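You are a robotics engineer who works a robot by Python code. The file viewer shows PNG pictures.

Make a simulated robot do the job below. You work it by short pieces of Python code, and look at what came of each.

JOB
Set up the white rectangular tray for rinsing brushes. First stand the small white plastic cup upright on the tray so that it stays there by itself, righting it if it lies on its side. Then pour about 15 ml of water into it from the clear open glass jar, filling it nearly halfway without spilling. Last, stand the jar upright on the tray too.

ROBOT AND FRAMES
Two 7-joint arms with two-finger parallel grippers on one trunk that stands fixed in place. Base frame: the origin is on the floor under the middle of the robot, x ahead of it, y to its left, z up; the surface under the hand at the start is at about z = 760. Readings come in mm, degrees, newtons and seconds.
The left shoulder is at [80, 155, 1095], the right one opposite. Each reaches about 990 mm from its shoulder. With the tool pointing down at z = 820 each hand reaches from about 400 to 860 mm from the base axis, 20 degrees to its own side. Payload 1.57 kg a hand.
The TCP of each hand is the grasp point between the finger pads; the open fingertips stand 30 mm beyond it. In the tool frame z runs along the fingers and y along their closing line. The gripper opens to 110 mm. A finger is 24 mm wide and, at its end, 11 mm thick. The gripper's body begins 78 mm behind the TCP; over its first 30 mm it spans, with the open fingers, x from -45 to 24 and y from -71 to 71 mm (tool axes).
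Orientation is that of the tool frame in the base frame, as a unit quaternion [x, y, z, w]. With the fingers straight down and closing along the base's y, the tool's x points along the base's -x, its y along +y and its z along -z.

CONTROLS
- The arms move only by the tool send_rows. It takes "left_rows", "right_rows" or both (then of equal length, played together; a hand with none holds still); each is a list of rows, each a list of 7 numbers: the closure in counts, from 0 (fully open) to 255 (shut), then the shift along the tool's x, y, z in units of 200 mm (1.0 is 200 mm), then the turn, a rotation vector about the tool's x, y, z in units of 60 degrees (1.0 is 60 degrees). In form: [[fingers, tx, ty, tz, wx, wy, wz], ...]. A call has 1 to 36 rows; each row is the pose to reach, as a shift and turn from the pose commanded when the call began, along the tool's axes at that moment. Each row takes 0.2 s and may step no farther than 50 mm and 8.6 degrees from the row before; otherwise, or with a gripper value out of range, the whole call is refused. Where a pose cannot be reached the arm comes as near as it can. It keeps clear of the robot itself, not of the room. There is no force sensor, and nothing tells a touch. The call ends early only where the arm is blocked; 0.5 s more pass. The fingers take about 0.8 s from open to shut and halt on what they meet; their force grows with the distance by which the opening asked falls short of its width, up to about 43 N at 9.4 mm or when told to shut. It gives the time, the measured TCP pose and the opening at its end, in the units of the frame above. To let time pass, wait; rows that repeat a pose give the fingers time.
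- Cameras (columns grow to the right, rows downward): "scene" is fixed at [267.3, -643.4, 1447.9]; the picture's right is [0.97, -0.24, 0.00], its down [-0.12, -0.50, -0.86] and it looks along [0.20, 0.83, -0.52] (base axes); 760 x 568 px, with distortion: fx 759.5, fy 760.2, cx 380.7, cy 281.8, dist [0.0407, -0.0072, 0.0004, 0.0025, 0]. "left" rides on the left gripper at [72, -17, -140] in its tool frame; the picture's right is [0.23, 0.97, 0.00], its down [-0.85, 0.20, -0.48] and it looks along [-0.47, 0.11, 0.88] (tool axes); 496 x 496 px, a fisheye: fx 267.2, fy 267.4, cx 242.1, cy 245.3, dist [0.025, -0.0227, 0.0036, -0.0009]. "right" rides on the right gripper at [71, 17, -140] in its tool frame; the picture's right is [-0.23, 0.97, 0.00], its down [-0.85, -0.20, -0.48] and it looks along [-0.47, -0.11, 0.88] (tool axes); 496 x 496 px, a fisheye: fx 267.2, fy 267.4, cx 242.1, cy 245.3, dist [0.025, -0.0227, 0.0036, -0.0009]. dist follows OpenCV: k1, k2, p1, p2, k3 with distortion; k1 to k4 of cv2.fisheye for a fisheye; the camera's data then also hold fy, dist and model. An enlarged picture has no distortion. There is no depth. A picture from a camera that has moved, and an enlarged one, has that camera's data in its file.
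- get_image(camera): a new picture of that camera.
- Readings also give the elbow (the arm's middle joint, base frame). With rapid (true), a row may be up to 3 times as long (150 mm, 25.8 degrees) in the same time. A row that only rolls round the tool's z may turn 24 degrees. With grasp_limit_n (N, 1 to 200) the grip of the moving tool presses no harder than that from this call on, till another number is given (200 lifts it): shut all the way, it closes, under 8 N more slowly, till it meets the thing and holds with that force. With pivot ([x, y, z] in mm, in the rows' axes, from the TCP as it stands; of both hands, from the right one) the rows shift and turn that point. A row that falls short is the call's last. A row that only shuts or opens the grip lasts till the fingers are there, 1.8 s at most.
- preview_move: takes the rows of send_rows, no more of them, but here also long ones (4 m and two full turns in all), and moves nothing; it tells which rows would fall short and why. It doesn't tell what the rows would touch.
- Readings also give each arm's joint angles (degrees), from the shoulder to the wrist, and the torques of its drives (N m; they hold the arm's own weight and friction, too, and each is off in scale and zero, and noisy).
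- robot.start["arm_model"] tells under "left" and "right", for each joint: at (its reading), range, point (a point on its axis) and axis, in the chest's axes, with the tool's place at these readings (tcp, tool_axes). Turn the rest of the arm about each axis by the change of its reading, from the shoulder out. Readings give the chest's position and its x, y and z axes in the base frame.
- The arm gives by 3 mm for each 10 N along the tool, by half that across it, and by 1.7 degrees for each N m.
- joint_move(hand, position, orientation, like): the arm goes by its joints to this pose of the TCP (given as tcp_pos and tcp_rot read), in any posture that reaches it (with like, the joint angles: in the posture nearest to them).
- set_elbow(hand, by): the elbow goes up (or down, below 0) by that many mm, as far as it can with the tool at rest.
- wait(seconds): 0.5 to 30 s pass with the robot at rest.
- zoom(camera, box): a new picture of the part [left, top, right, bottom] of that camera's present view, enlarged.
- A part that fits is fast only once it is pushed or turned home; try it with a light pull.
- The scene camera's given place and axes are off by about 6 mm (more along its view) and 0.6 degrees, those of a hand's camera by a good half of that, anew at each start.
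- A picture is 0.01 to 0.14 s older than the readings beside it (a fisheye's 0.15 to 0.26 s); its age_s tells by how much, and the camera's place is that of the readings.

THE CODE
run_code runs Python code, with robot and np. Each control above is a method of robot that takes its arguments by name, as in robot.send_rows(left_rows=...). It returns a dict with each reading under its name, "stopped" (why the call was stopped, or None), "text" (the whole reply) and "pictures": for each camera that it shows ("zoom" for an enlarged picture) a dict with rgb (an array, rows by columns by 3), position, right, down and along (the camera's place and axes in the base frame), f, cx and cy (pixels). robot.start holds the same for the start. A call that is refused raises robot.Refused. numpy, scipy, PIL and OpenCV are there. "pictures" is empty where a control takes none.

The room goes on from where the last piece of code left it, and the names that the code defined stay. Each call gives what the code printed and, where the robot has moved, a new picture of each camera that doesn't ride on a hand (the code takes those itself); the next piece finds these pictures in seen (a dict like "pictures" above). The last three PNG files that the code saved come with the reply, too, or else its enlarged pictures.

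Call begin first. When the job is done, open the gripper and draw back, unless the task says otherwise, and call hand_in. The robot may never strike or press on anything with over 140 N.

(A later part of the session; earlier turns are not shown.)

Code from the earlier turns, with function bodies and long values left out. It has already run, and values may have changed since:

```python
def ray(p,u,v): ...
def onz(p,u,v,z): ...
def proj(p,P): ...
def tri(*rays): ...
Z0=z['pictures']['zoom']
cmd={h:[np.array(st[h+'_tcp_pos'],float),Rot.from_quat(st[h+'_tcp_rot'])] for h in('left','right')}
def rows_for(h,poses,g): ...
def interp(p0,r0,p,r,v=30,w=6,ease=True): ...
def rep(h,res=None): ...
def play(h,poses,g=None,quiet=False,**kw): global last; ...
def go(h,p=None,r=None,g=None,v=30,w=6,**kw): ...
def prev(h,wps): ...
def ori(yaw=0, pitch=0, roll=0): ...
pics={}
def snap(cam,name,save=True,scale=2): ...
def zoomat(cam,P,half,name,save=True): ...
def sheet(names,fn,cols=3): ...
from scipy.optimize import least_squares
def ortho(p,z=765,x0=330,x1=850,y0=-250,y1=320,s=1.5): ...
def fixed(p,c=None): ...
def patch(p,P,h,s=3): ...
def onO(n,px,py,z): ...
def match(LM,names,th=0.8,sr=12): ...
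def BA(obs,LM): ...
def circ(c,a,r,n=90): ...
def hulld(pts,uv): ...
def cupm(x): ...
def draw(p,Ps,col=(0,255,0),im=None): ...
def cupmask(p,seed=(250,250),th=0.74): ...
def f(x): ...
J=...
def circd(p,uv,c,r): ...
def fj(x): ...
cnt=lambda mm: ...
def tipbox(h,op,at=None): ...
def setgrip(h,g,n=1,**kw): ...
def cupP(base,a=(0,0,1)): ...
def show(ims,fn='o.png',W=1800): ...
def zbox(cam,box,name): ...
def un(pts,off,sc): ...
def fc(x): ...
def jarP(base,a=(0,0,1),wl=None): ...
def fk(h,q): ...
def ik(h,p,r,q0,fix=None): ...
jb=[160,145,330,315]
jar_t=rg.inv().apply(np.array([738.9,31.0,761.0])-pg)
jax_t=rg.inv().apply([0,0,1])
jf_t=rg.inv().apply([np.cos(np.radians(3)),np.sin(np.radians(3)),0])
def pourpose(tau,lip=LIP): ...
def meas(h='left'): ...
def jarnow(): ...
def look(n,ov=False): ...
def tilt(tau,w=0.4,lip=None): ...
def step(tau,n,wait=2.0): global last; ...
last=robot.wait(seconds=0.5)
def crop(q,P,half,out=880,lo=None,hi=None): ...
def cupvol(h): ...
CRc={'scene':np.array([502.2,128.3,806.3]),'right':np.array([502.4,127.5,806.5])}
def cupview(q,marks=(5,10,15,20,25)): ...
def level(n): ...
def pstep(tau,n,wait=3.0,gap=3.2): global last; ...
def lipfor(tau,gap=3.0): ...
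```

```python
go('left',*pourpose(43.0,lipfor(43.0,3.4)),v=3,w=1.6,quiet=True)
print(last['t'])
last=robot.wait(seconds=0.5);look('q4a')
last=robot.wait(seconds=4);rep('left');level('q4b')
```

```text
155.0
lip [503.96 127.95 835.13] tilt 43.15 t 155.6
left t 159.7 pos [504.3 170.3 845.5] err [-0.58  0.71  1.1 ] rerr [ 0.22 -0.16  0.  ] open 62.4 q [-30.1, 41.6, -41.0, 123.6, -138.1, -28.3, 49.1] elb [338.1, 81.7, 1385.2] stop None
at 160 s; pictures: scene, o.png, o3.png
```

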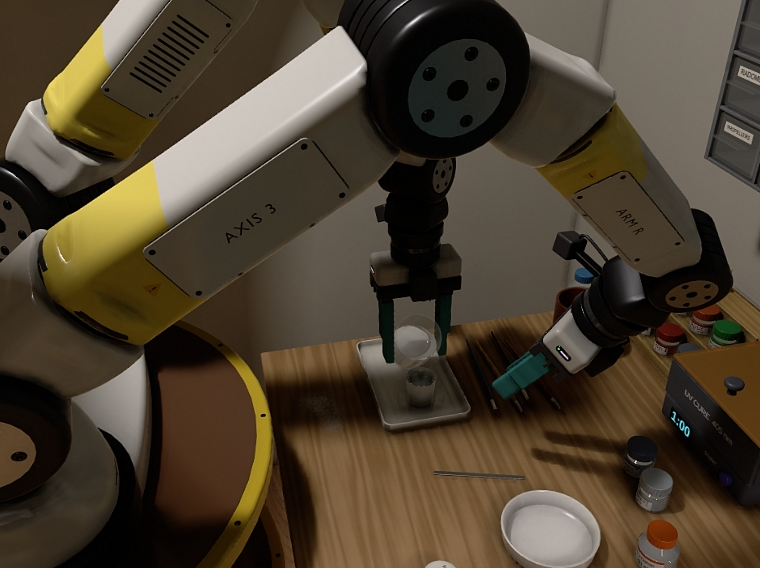

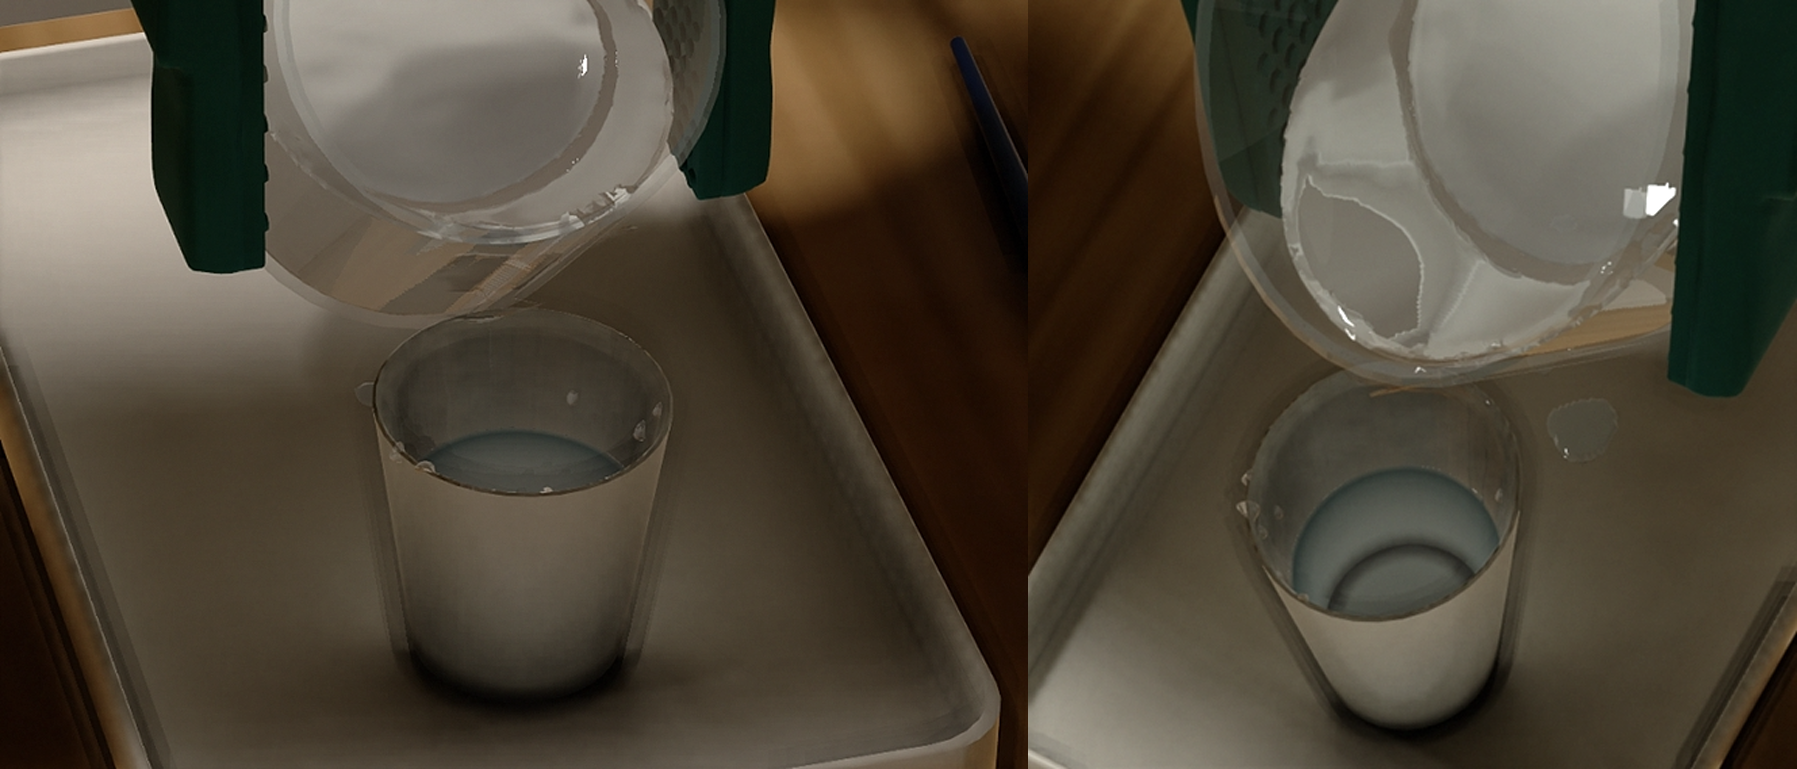

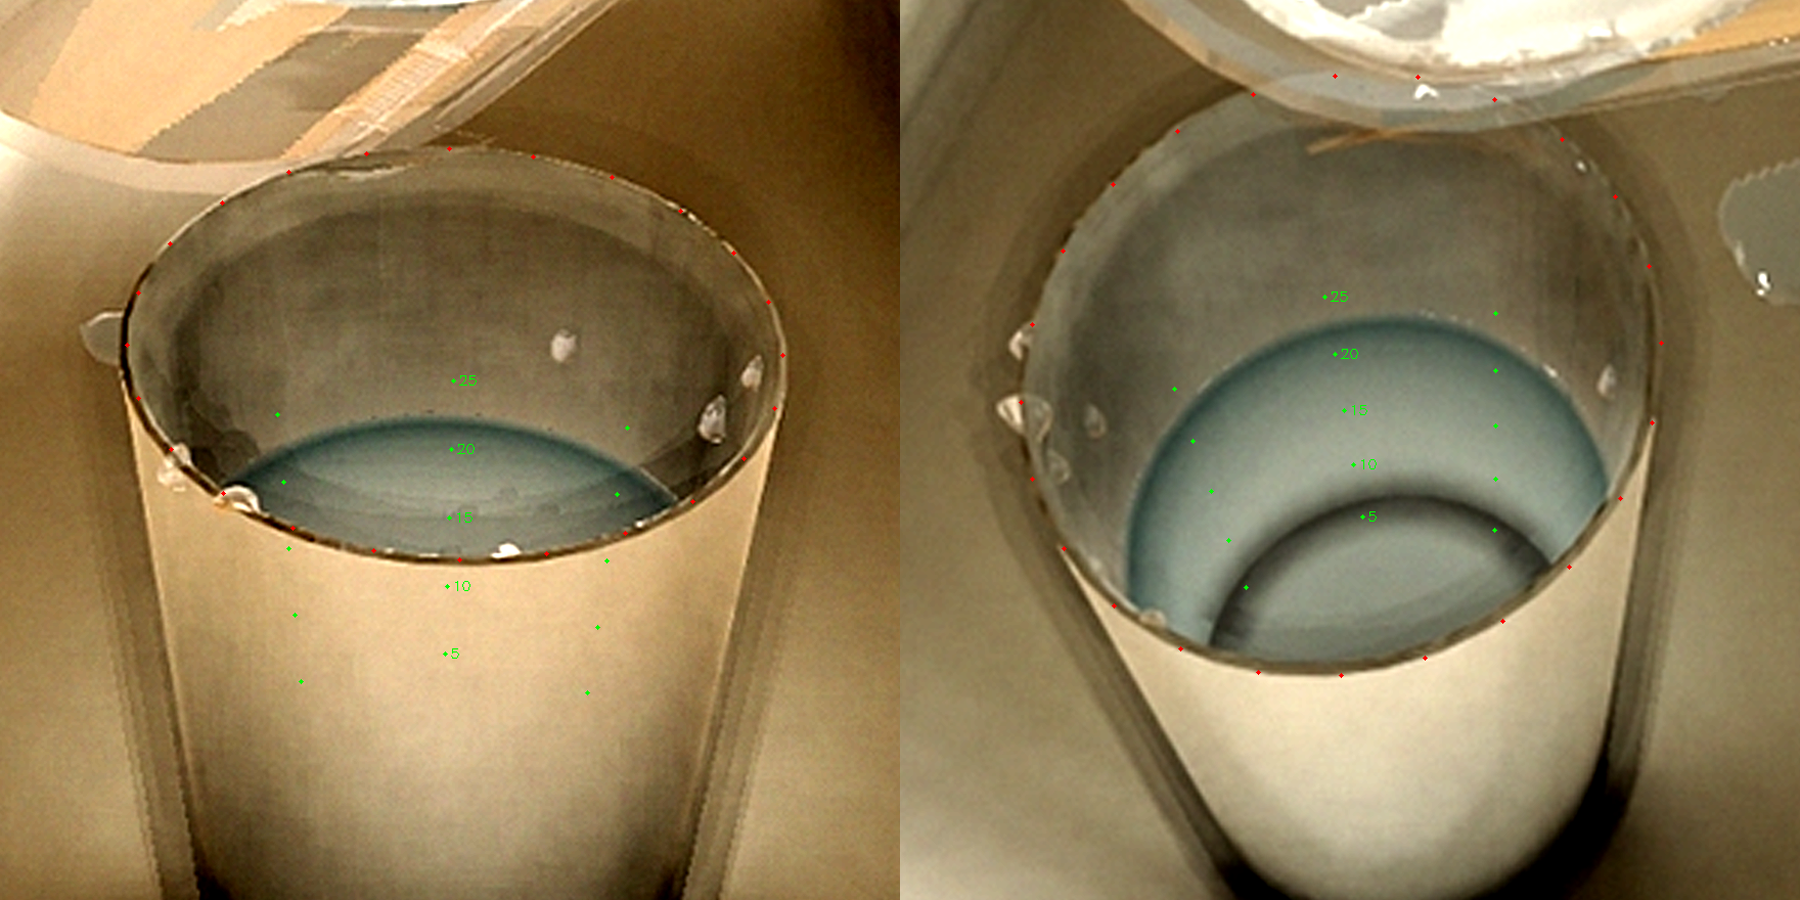

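```python
last=robot.wait(seconds=4)
go('left',*pourpose(38,[504.3,133,838]),v=2,w=1,quiet=True)
go('left',*pourpose(25,[504,158,846]),v=4,w=1.5,quiet=True)
go('left',*pourpose(0,[503,185,856]),v=4,w=2)
last=robot.wait(seconds=3);rep('left');print(jarnow())
zbox('left',jb,'lev1');pics['lev1']['tcp']=meas()
level('q5')
zbox('scene',[350,305,480,435],'q5w')
show([pics['lev0']['rgb'],pics['lev1']['rgb']],'o2.png');show([pics['q5w']['rgb']],'o.png',1000)
```

```text
left t 171.0 pos [502.3 225.2 835.3] err [-0.98  2.24  0.75] rerr [ 0.28  0.15 -0.06] open 62.4 q [14.2, 47.0, -21.5, 110.0, -126.9, -62.2, 16.3] elb [376.0, 282.7, 1321.4] stop None
left t 174.0 pos [502.4 225.1 835.3] err [-0.88  2.14  0.75] rerr [ 0.18  0.04 -0.11] open 62.4 q [14.2, 47.0, -21.5, 109.9, -126.9, -62.3, 16.4] elb [376.0, 282.7, 1321.4] stop None
(array([501.84, 219.2 , 786.69]), array([ 0., -0.,  1.]), array([502.07, 187.07, 856.63]), np.float64(0.2845195161258109))
at 174 s; pictures: scene, o3.png, o2.png, o.png
```

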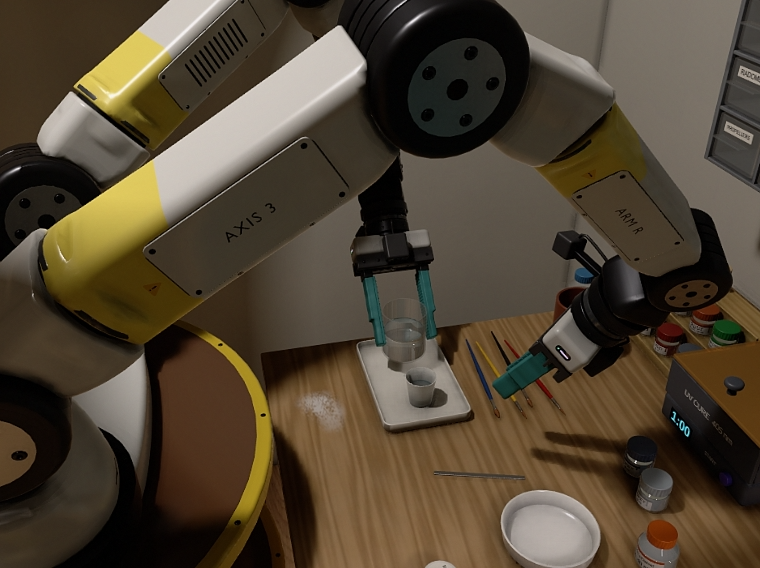

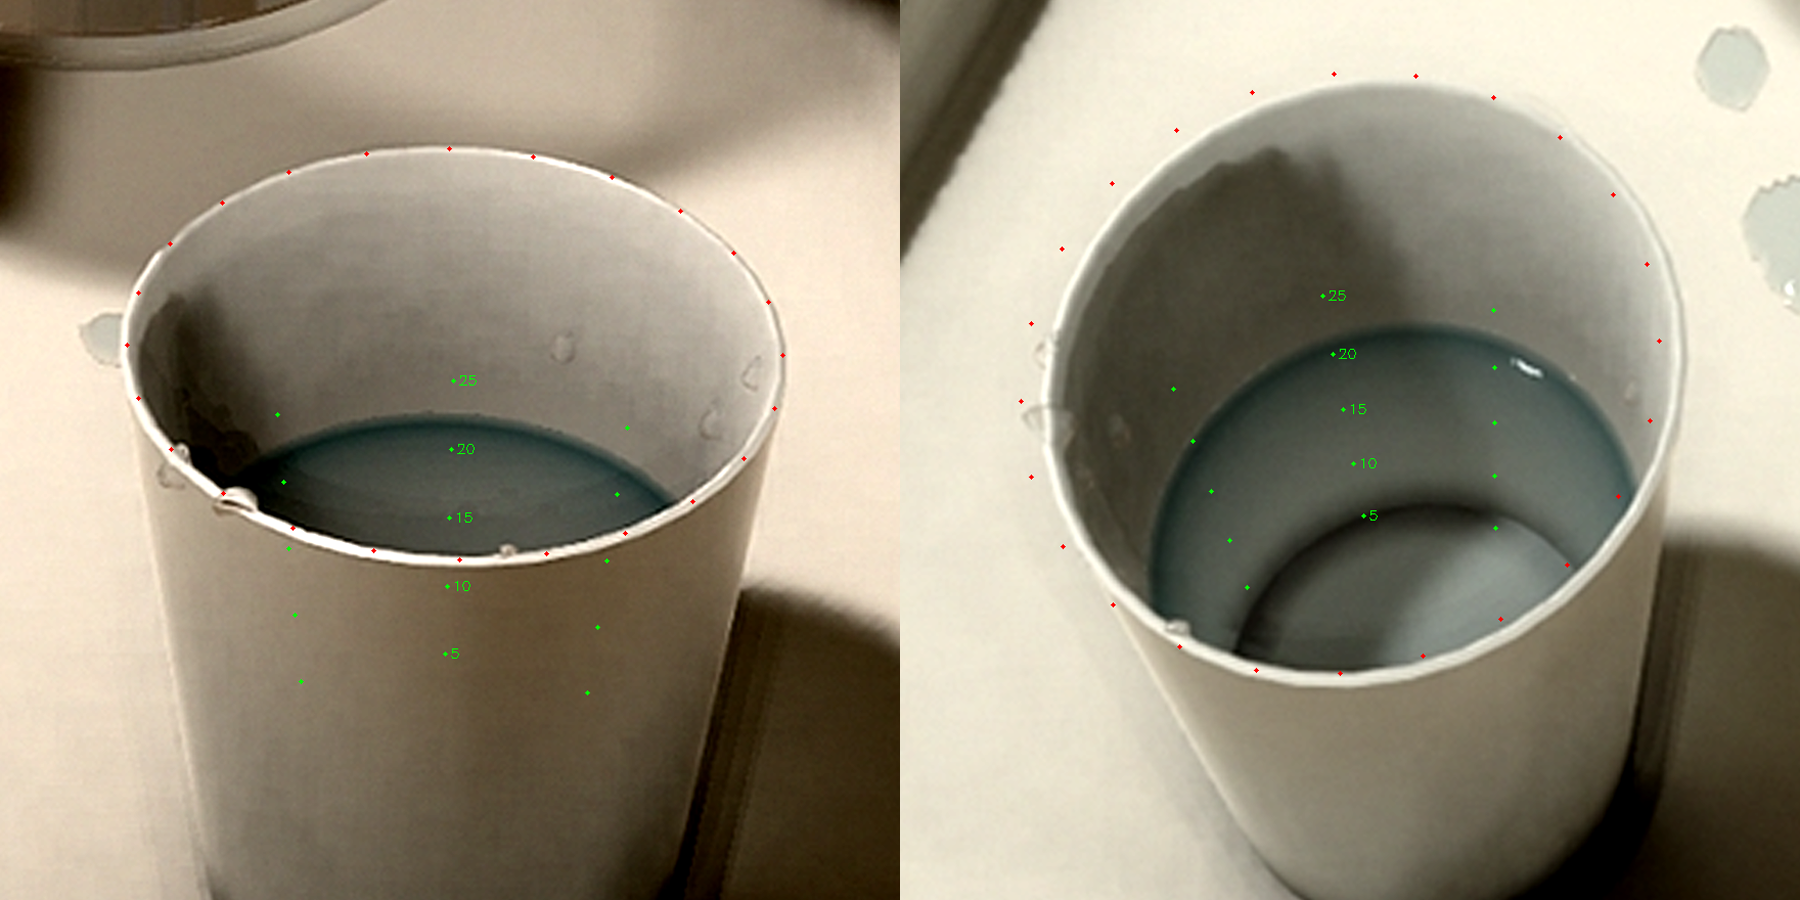

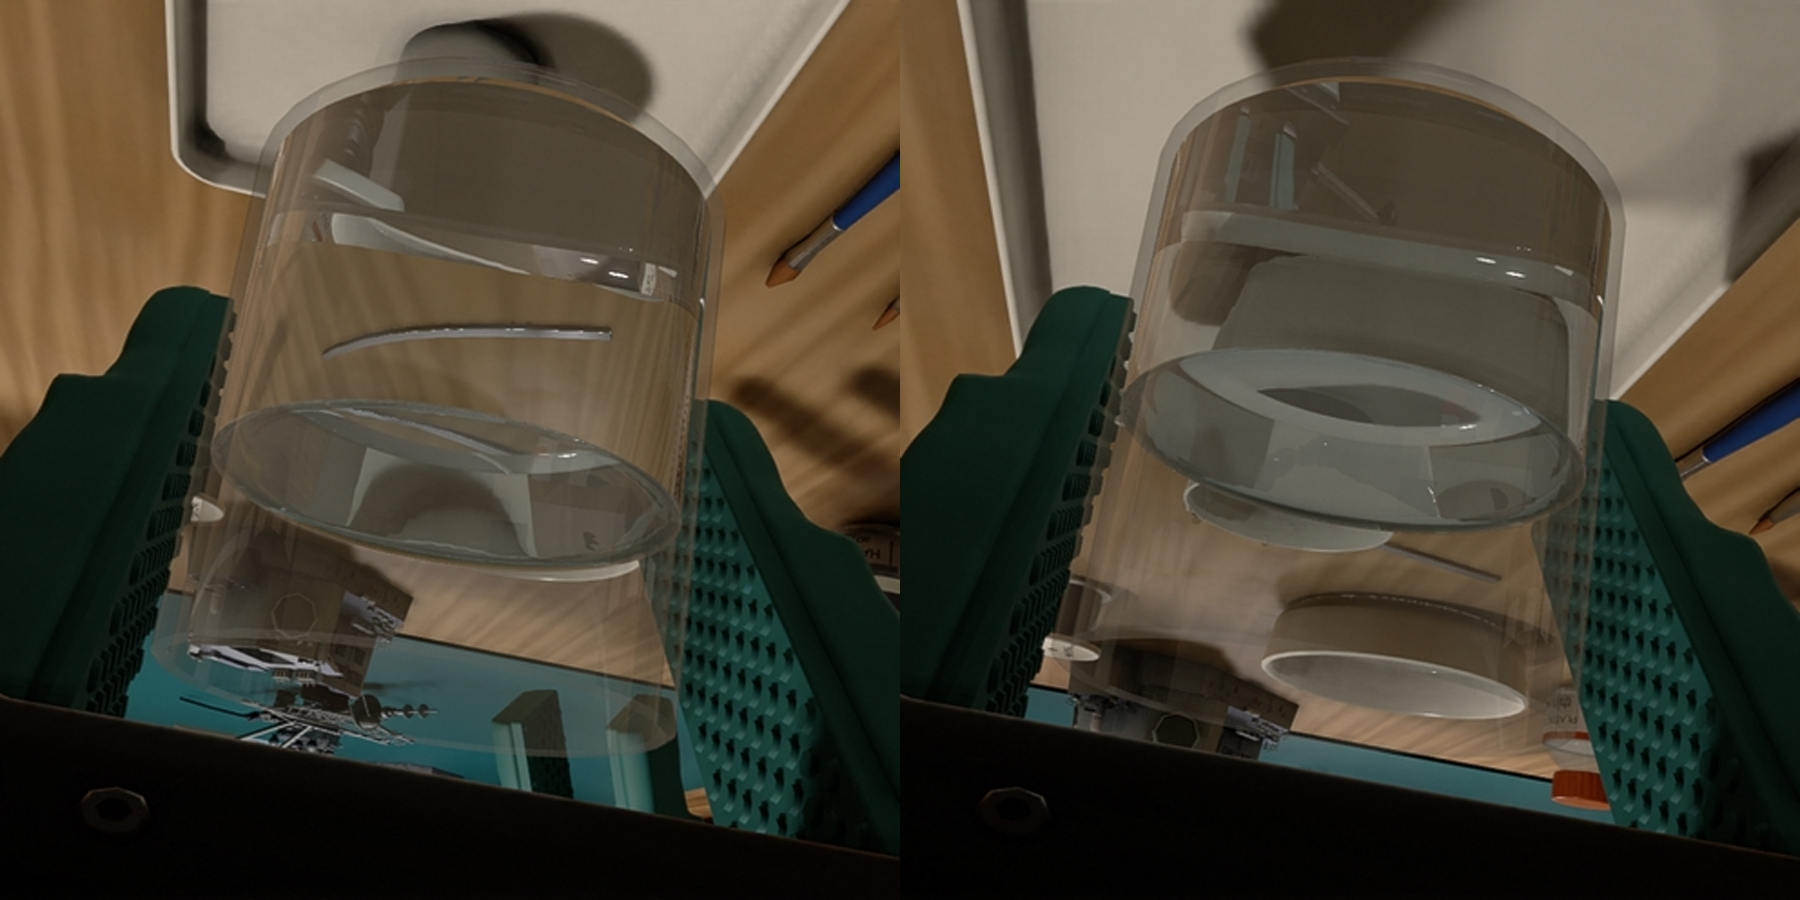

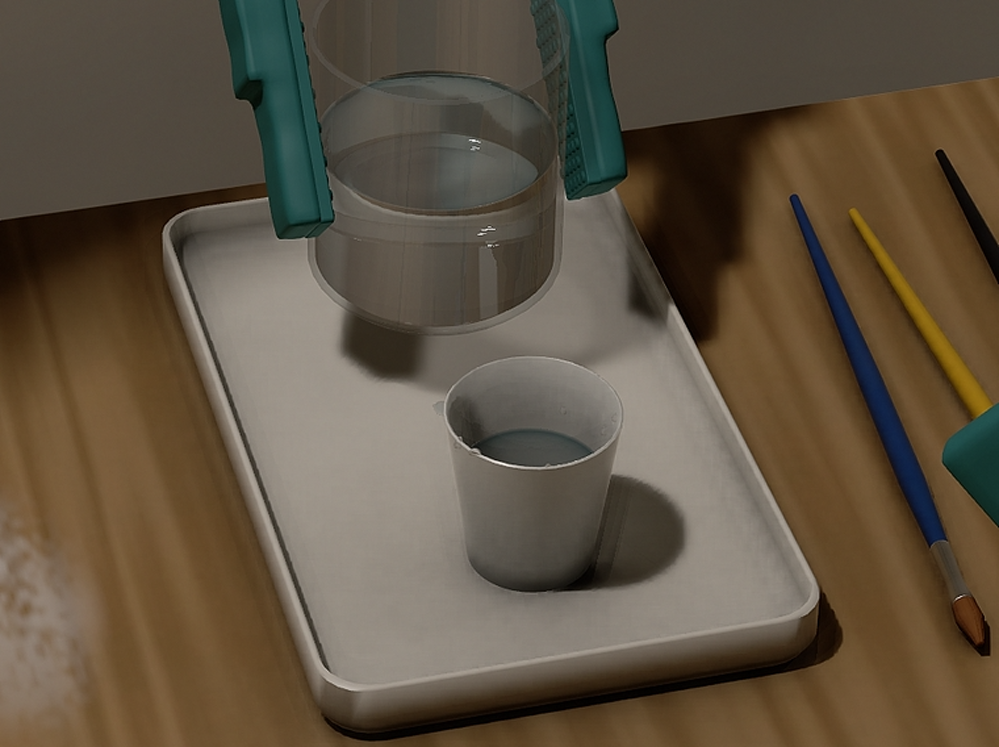

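```python
W={'lev0':un([(212,447),(250,412),(340,399),(450,410),(560,440),(640,478),(680,522),(640,556),(550,566),(430,553),(320,522),(240,485)],0,900/496),
'lev1':un([(1122,405),(1160,366),(1260,347),(1370,356),(1480,390),(1555,430),(1587,480),(1545,520),(1450,531),(1330,518),(1220,484),(1150,445)],900,900/496)}
def fw(x):
    r=[]
    for i,n in enumerate(W):
        p,rr=pics[n]['tcp'];q=fixed(pics[n])
        c=p+rr.apply(jar_t+x[2+i]*jax_t+x[0]*jf_t+np.array([0,x[1],0]))
        r+=circd(q,W[n],c,x[4])
    return np.array(r+[x[0]*.5,(x[4]-29.8)*3])
s=least_squares(fw,[0,0,43,38,29.8]);print(s.x,np.std(s.fun),'ml',(s.x[2]-s.x[3])*np.pi*29.8**2/1000)
Rq=ori(-90,45)
def jarpose(base): return np.array(base)-Rq.apply(jar_t),Rq
go('left',*jarpose([503,215,769]),v=4)
last=robot.wait(seconds=0.6);rep('left');print(jarnow())
zbox('scene',[350,305,480,435],'s0');zbox('left',jb,'s0l');show([pics['s0']['rgb'],pics['s0l']['rgb']])
```

```text
[ 2.1   0.98 43.1  39.21 29.41] 0.9428693745975705 ml 10.858507321265112
left t 175.5 pos [502.7 222.3 817.6] err [-0.81  1.25  0.01] rerr [ 0.21  0.22 -0.09] open 62.4 q [14.8, 49.2, -20.8, 109.4, -125.8, -61.2, 14.9] elb [385.0, 282.9, 1307.9] stop None
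left t 176.1 pos [502.7 222.2 817.8] err [-0.81  1.15  0.21] rerr [ 0.18  0.04 -0.11] open 62.4 q [14.8, 49.1, -20.8, 109.5, -125.8, -61.2, 15.0] elb [385.0, 282.9, 1307.9] stop None
(array([502.14, 216.3 , 769.19]), array([ 0., -0.,  1.]), array([502.37, 184.17, 839.13]), np.float64(0.2845195161258109))
at 176 s; pictures: scene, o.png
```

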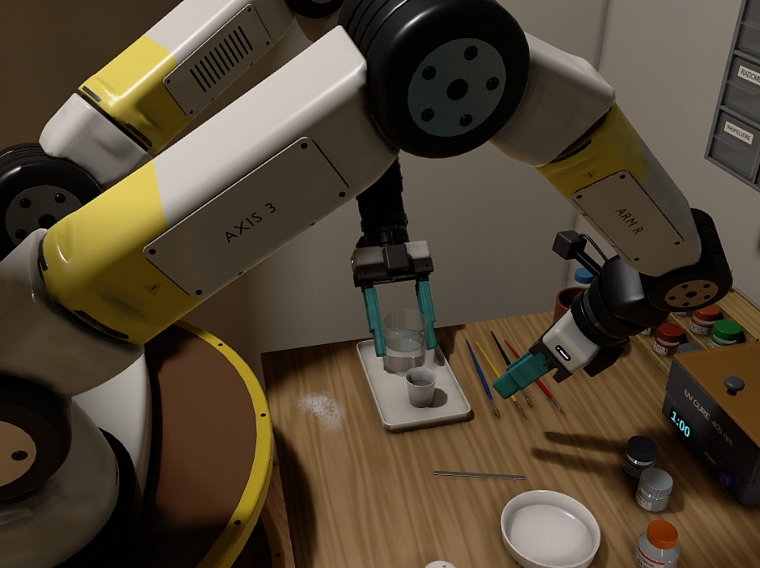

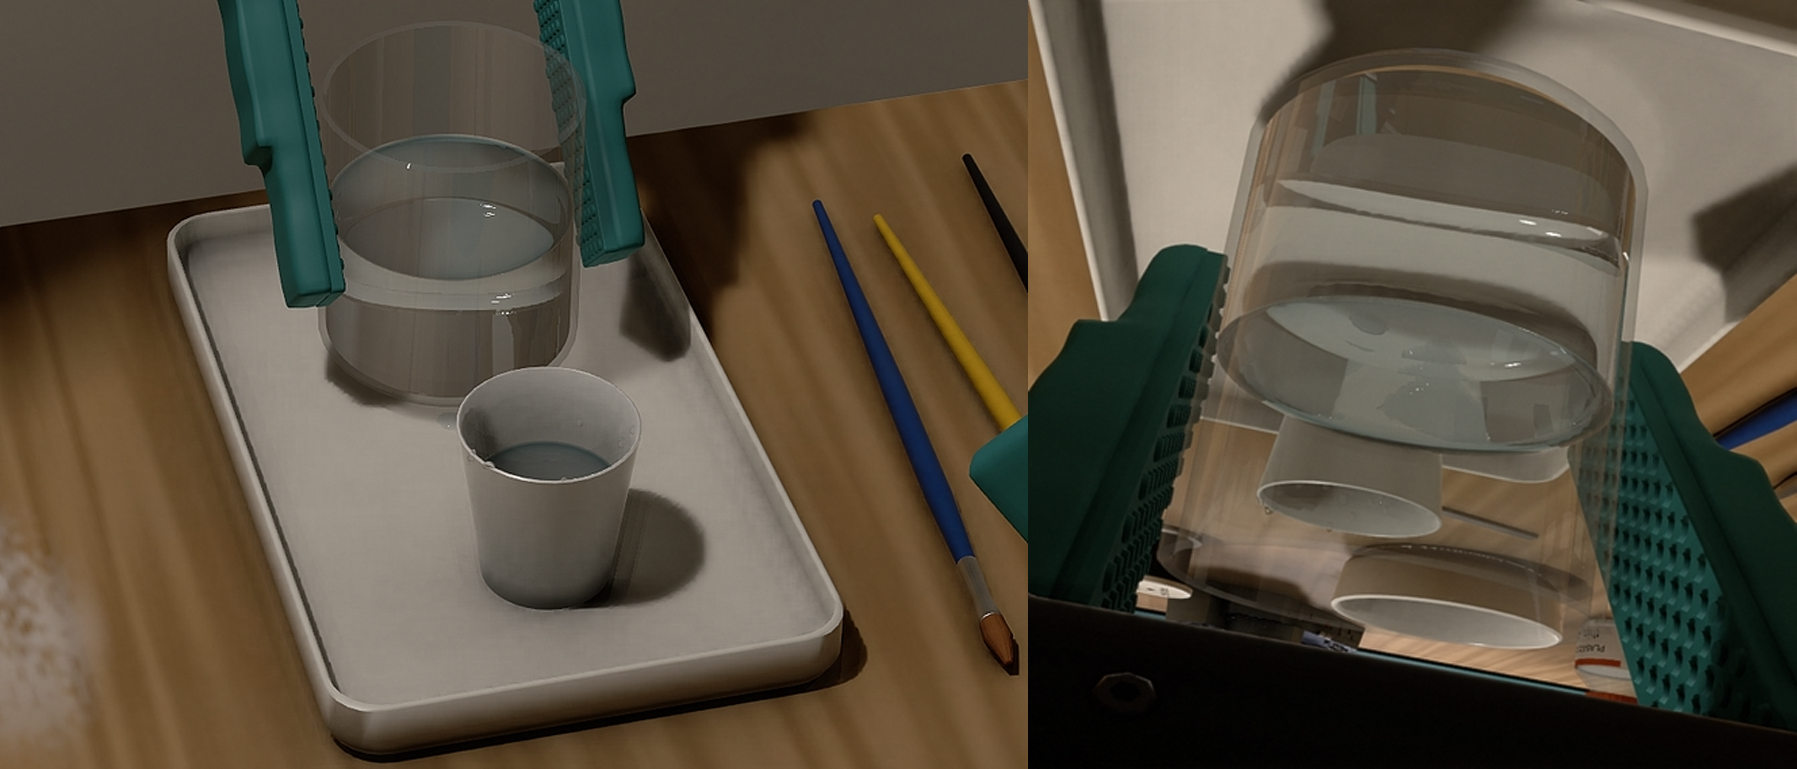

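```python
def imgd(q,uv,c,r,a=(0,0,1)):
    E=proj(q,circ(c,a,r,360));return hulld(np.array(uv,float),E)
def fw(x):
    r=[]
    for i,n in enumerate(W):
        p,rr=pics[n]['tcp'];q=fixed(pics[n])
        c=p+rr.apply(jar_t+x[2+i]*jax_t+x[0]*jf_t+np.array([0,x[1],0]))
        r+=list(imgd(q,W[n],c,x[4]))
    return np.array(r+[x[0]*.5,(x[4]-29.8)*3])
s=least_squares(fw,[0,0,43,38,29.8]);print(s.x,np.std(s.fun),'ml',(s.x[2]-s.x[3])*np.pi*29.8**2/1000)
last=robot.wait(seconds=5)
q=zoomat('scene',[502,216,805],42,'m0',save=False)
show([np.clip(q['rgb']*1.6,0,255).astype(np.uint8)],'o.png',1338)
show([cupview(pics['r0z'],(0,2,4)),cupview(pics['p2r'],(0,2,4))],'o2.png')
```

```text
[ 1.75  0.69 43.44 39.52 29.57] 1.821641833077579 ml 10.927896423862094
at 181 s; pictures: scene, o.png, o2.png
```

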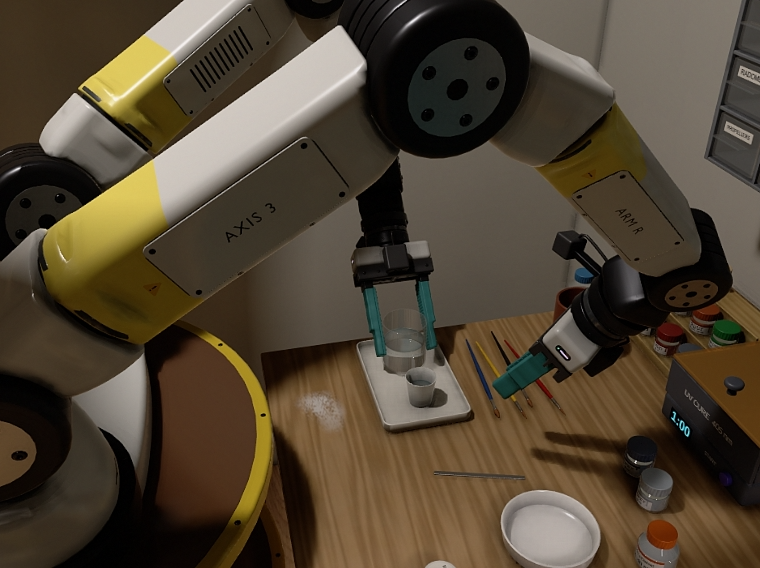

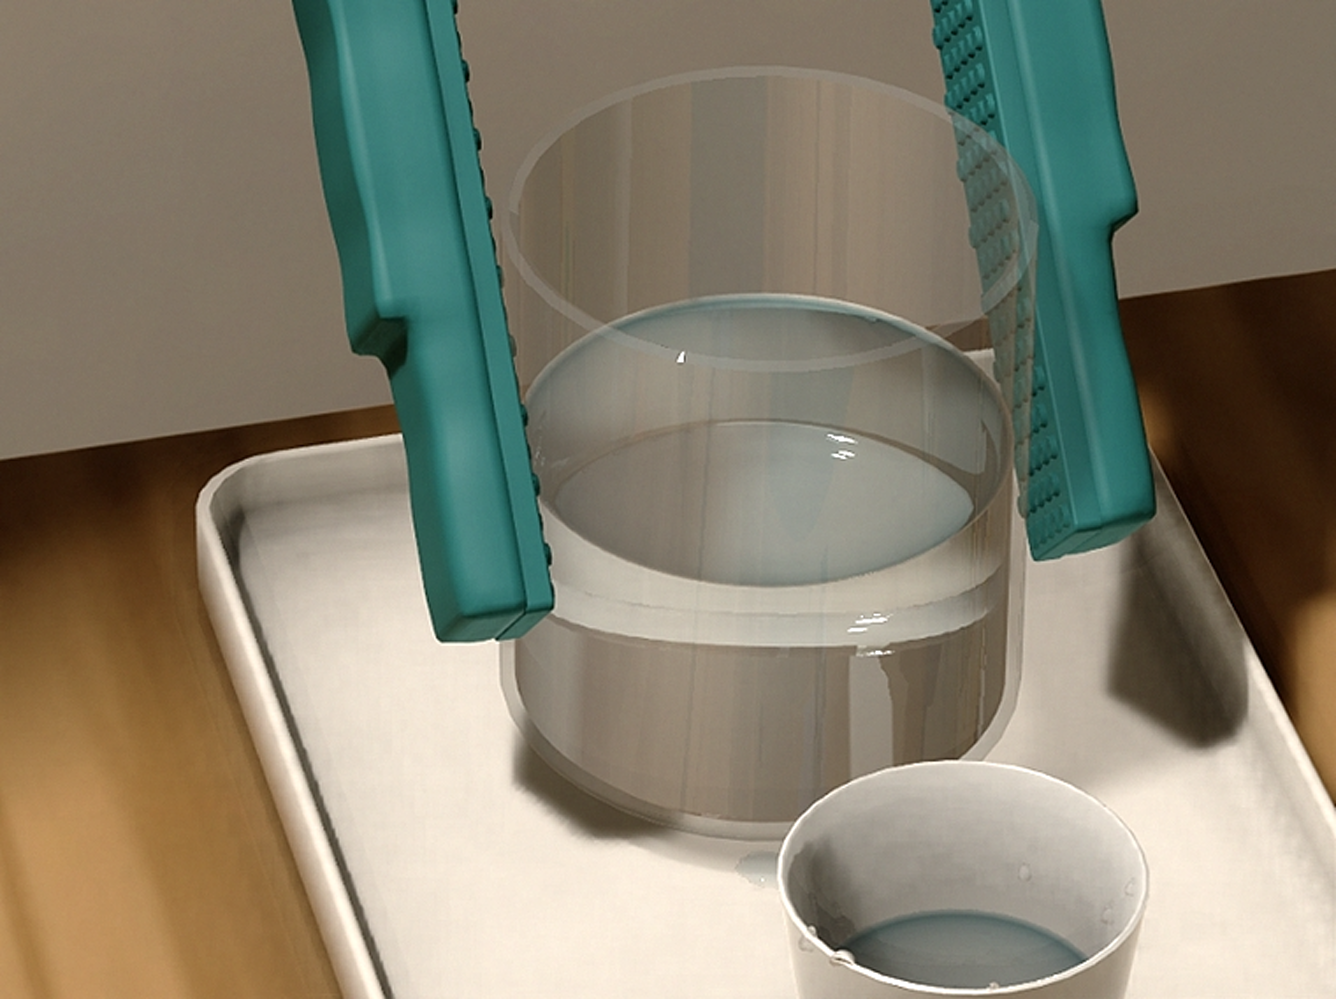

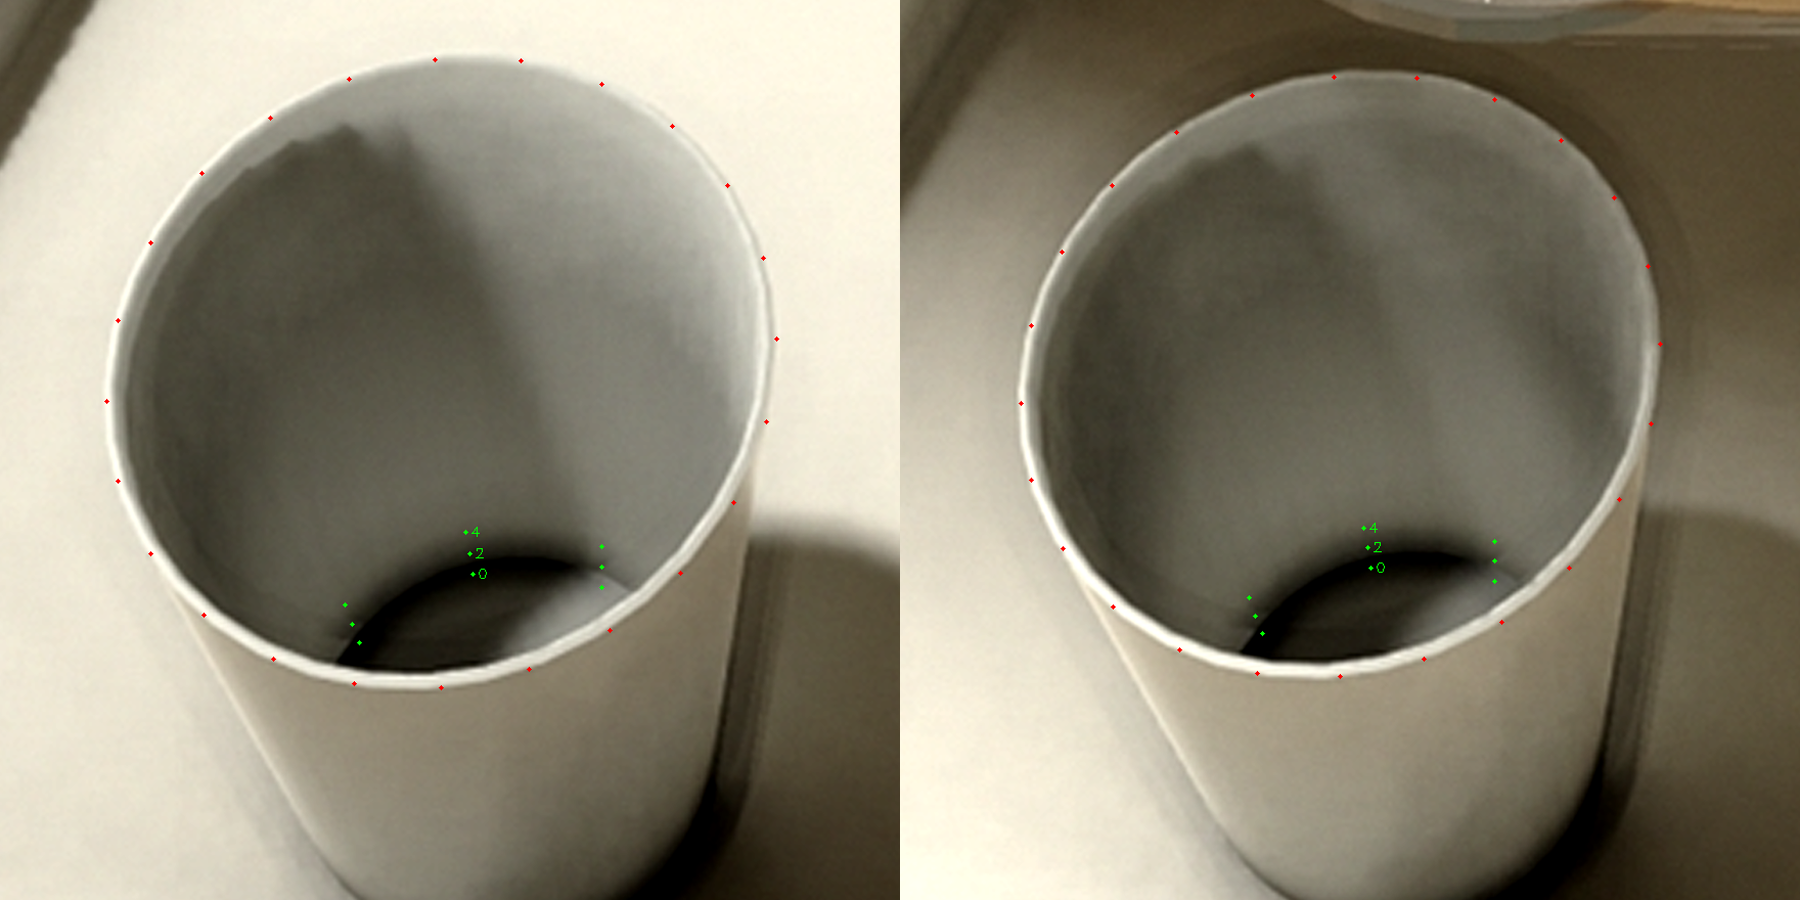

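```python
def headroom(q,rim,wat,c0):
    q=fixed(q)
    def f(x):
        return np.concatenate([imgd(q,rim,np.array([x[0],x[1],c0[2]]),x[2]),imgd(q,wat,np.array([x[0],x[1],c0[2]-x[3]]),x[4])])
    s=least_squares(f,[c0[0],c0[1],32,28,30]);print(s.x,np.std(s.fun));return s.x[3]
h0=headroom(pics['Zj'],(np.array(J['Zj']['rim'])-.5)/2,(np.array(J['Zj']['wat'])-.5)/2,[739,31,830.5])
sc=999/568
h1=headroom(pics['m0'],un([(502,215),(530,150),(620,92),(760,65),(880,80),(970,122),(1038,225),(1000,305),(900,357),(775,372),(660,354),(560,305),(515,258)],0,sc),un([(525,410),(560,355),(650,308),(760,293),(870,308),(960,355),(1012,440),(985,510),(900,566),(775,586),(670,573),(580,535),(538,490)],0,sc),[502,216,839])
print('scene ml',(h1-h0)*np.pi*30**2/1000)
zbox('left',jb,'lev2');pics['lev2']['tcp']=meas()
zbox('left',[165,160,325,320],'h2')
show([np.clip(pics[n]['rgb']*1.5,0,255).astype(np.uint8) for n in('h1','h2')])
```

```text
[738.4   30.83  32.09  26.08  29.85] 1.0766258799628792
[501.96 214.39  31.8   32.25  29.83] 1.1275553461433063
scene ml 17.463539785390815
at 181 s; pictures: o.png
```

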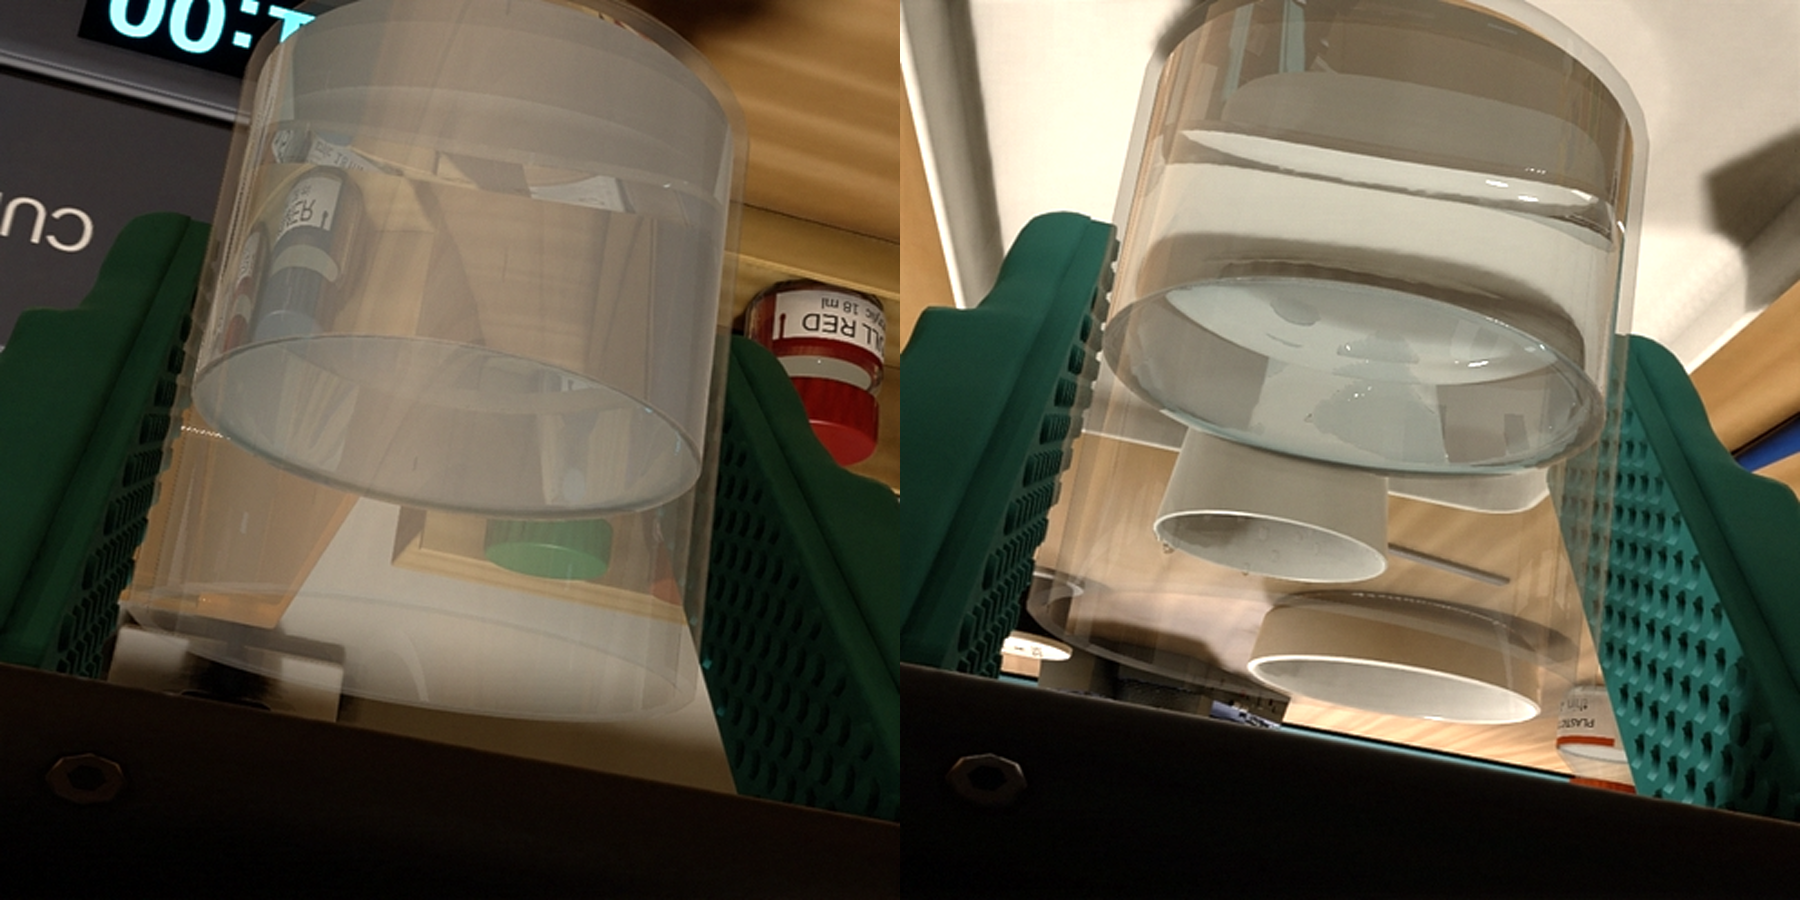

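```python
for zb in(766,764.5,763,762):
    go('left',*jarpose([503,215,zb]),v=1,quiet=True);last=robot.wait(seconds=0.6)
    print(zb,jarnow()[0],jarnow()[3],last['left_joint torques'])
    zbox('scene',[365,320,445,380],'t%d'%zb)
    if jarnow()[0][2]-zb>1.8 and zb<764:break
ks=[k for k in('t766','t764','t763','t762') if k in pics]
sheet(ks,'o.png',2)
```

```text
766 [501.54 216.5  767.69] 0.2845195161258109 [-6.17, -23.9, -1.77, -0.84, 0.42, -1.25, 0.23]
764.5 [500.91 216.04 765.7 ] 0.19156537041243824 [-5.07, -22.44, -2.93, -0.92, 0.24, -0.64, 0.38]
763 [500.9  216.05 765.61] 0.1114525886477347 [-5.46, -20.7, -2.55, -0.58, 0.13, -0.11, 0.3]
at 185 s; pictures: scene, o.png
```

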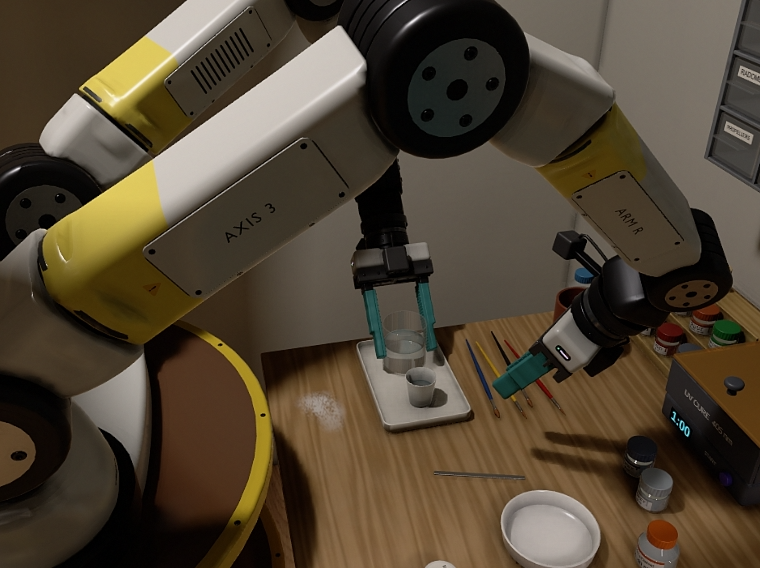

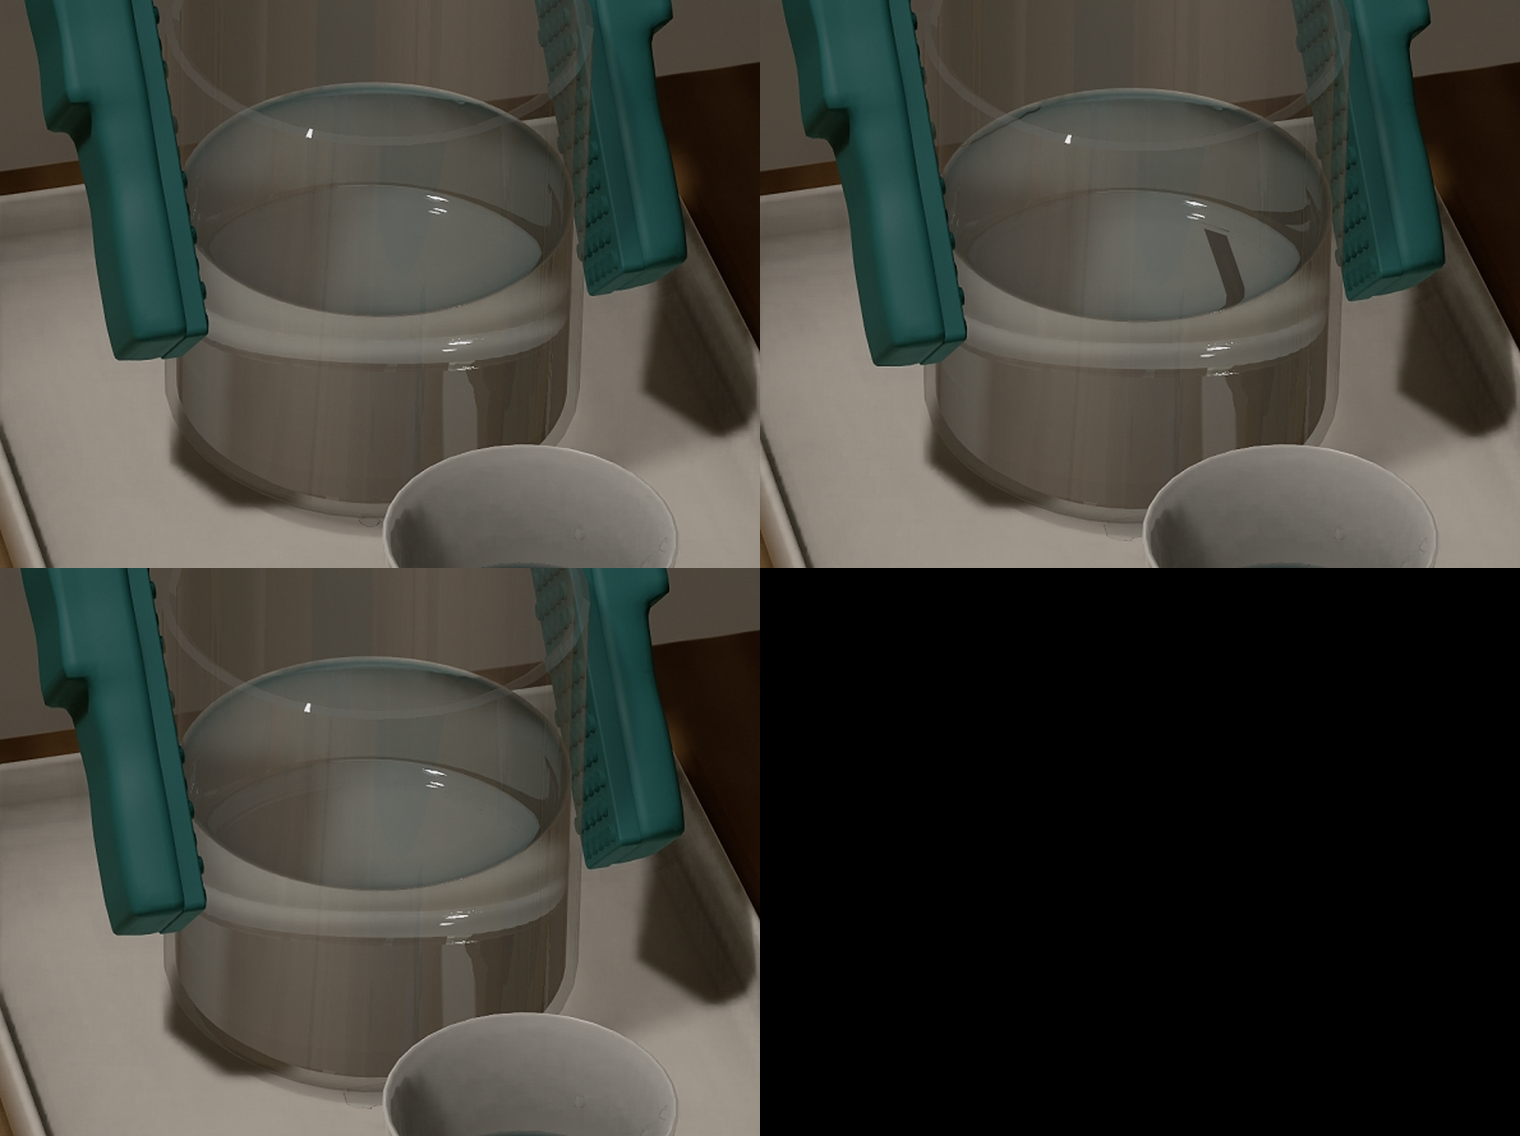

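```python
go('left',*jarpose([502.5,215.3,763.8]),v=1,quiet=True)
setgrip('left',cnt(84));last=robot.wait(seconds=0.8);rep('left')
p0=cmd['left'][0];dq=Rq.apply([0,0,1])
go('left',p0-dq*30+[0,0,3],v=5)
go('left',p0-dq*90+[0,0,20],v=12)
go('left',[520,290,1000],ori(-80,35),g=0)
go('right',[590,-100,1060],ori(-25,-15),g=0)
last=robot.wait(seconds=1)
zoomat('right',[503,170,790],48,'u0r',save=False)
go('right',[560,-198,1200],ori(0,0))
last=robot.wait(seconds=2)
zbox('scene',[345,300,485,440],'u0s')
show([np.clip(pics[n]['rgb']*1.3,0,255).astype(np.uint8) for n in('u0s','u0r')])
q=zbox('scene',[330,300,690,568],'u1');show([Z0['rgb'],q['rgb']],'o2.png')
```

```text
left t 186.7 pos [501.9 221.8 812.7] err [-1.11  0.45  0.31] rerr [ 0.03 -0.11 -0.04] open 84.3 q [15.2, 49.8, -20.6, 109.2, -125.5, -61.1, 14.3] elb [387.7, 286.1, 1302.7] stop None
left t 187.5 pos [502.  221.8 812.9] err [-1.01  0.45  0.51] rerr [ 0.03 -0.11 -0.04] open 84.3 q [15.2, 49.8, -20.6, 109.2, -125.5, -61.1, 14.3] elb [387.7, 286.1, 1302.7] stop None
left t 189.6 pos [502.  243.3 836.5] err [-1.01  0.73 -0.1 ] rerr [ 0.03 -0.11 -0.04] open 84.3 q [15.8, 47.4, -22.5, 108.0, -128.2, -64.4, 16.1] elb [378.0, 290.5, 1312.9] stop None
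left t 191.4 pos [502.7 285.7 896.6] err [-0.31  0.71  0.57] rerr [ 0.03 -0.11 -0.04] open 84.3 q [16.7, 42.0, -26.1, 104.2, -133.8, -72.4, 20.6] elb [350.5, 292.9, 1343.0] stop None
left t 192.8 pos [ 517.2  290.6 1000.3] err [-2.8  0.6  0.3] rerr [-0.03  0.09  0.01] open 110.0 q [5.7, 26.9, -33.4, 107.0, -138.6, -68.7, 40.0] elb [283.4, 245.8, 1420.6] stop None
right t 195.1 pos [ 590.8  -99.3 1060.3] err [0.8 0.7 0.3] rerr [ 0.2   0.02 -0.07] open 110.3 q [-8.8, 31.3, -4.1, 85.0, 0.8, 77.3, 30.9] elb [316.4, -172.5, 1413.2] stop None
right t 198.7 pos [ 559.5 -198.  1201.7] err [-0.5  0.   1.7] rerr [-0.   -0.23 -0.11] open 110.3 q [-3.9, 12.9, -2.9, 86.6, -8.5, 80.4, 2.6] elb [201.3, -208.4, 1466.7] stop None
at 201 s; pictures: scene, o.png, o2.png
```

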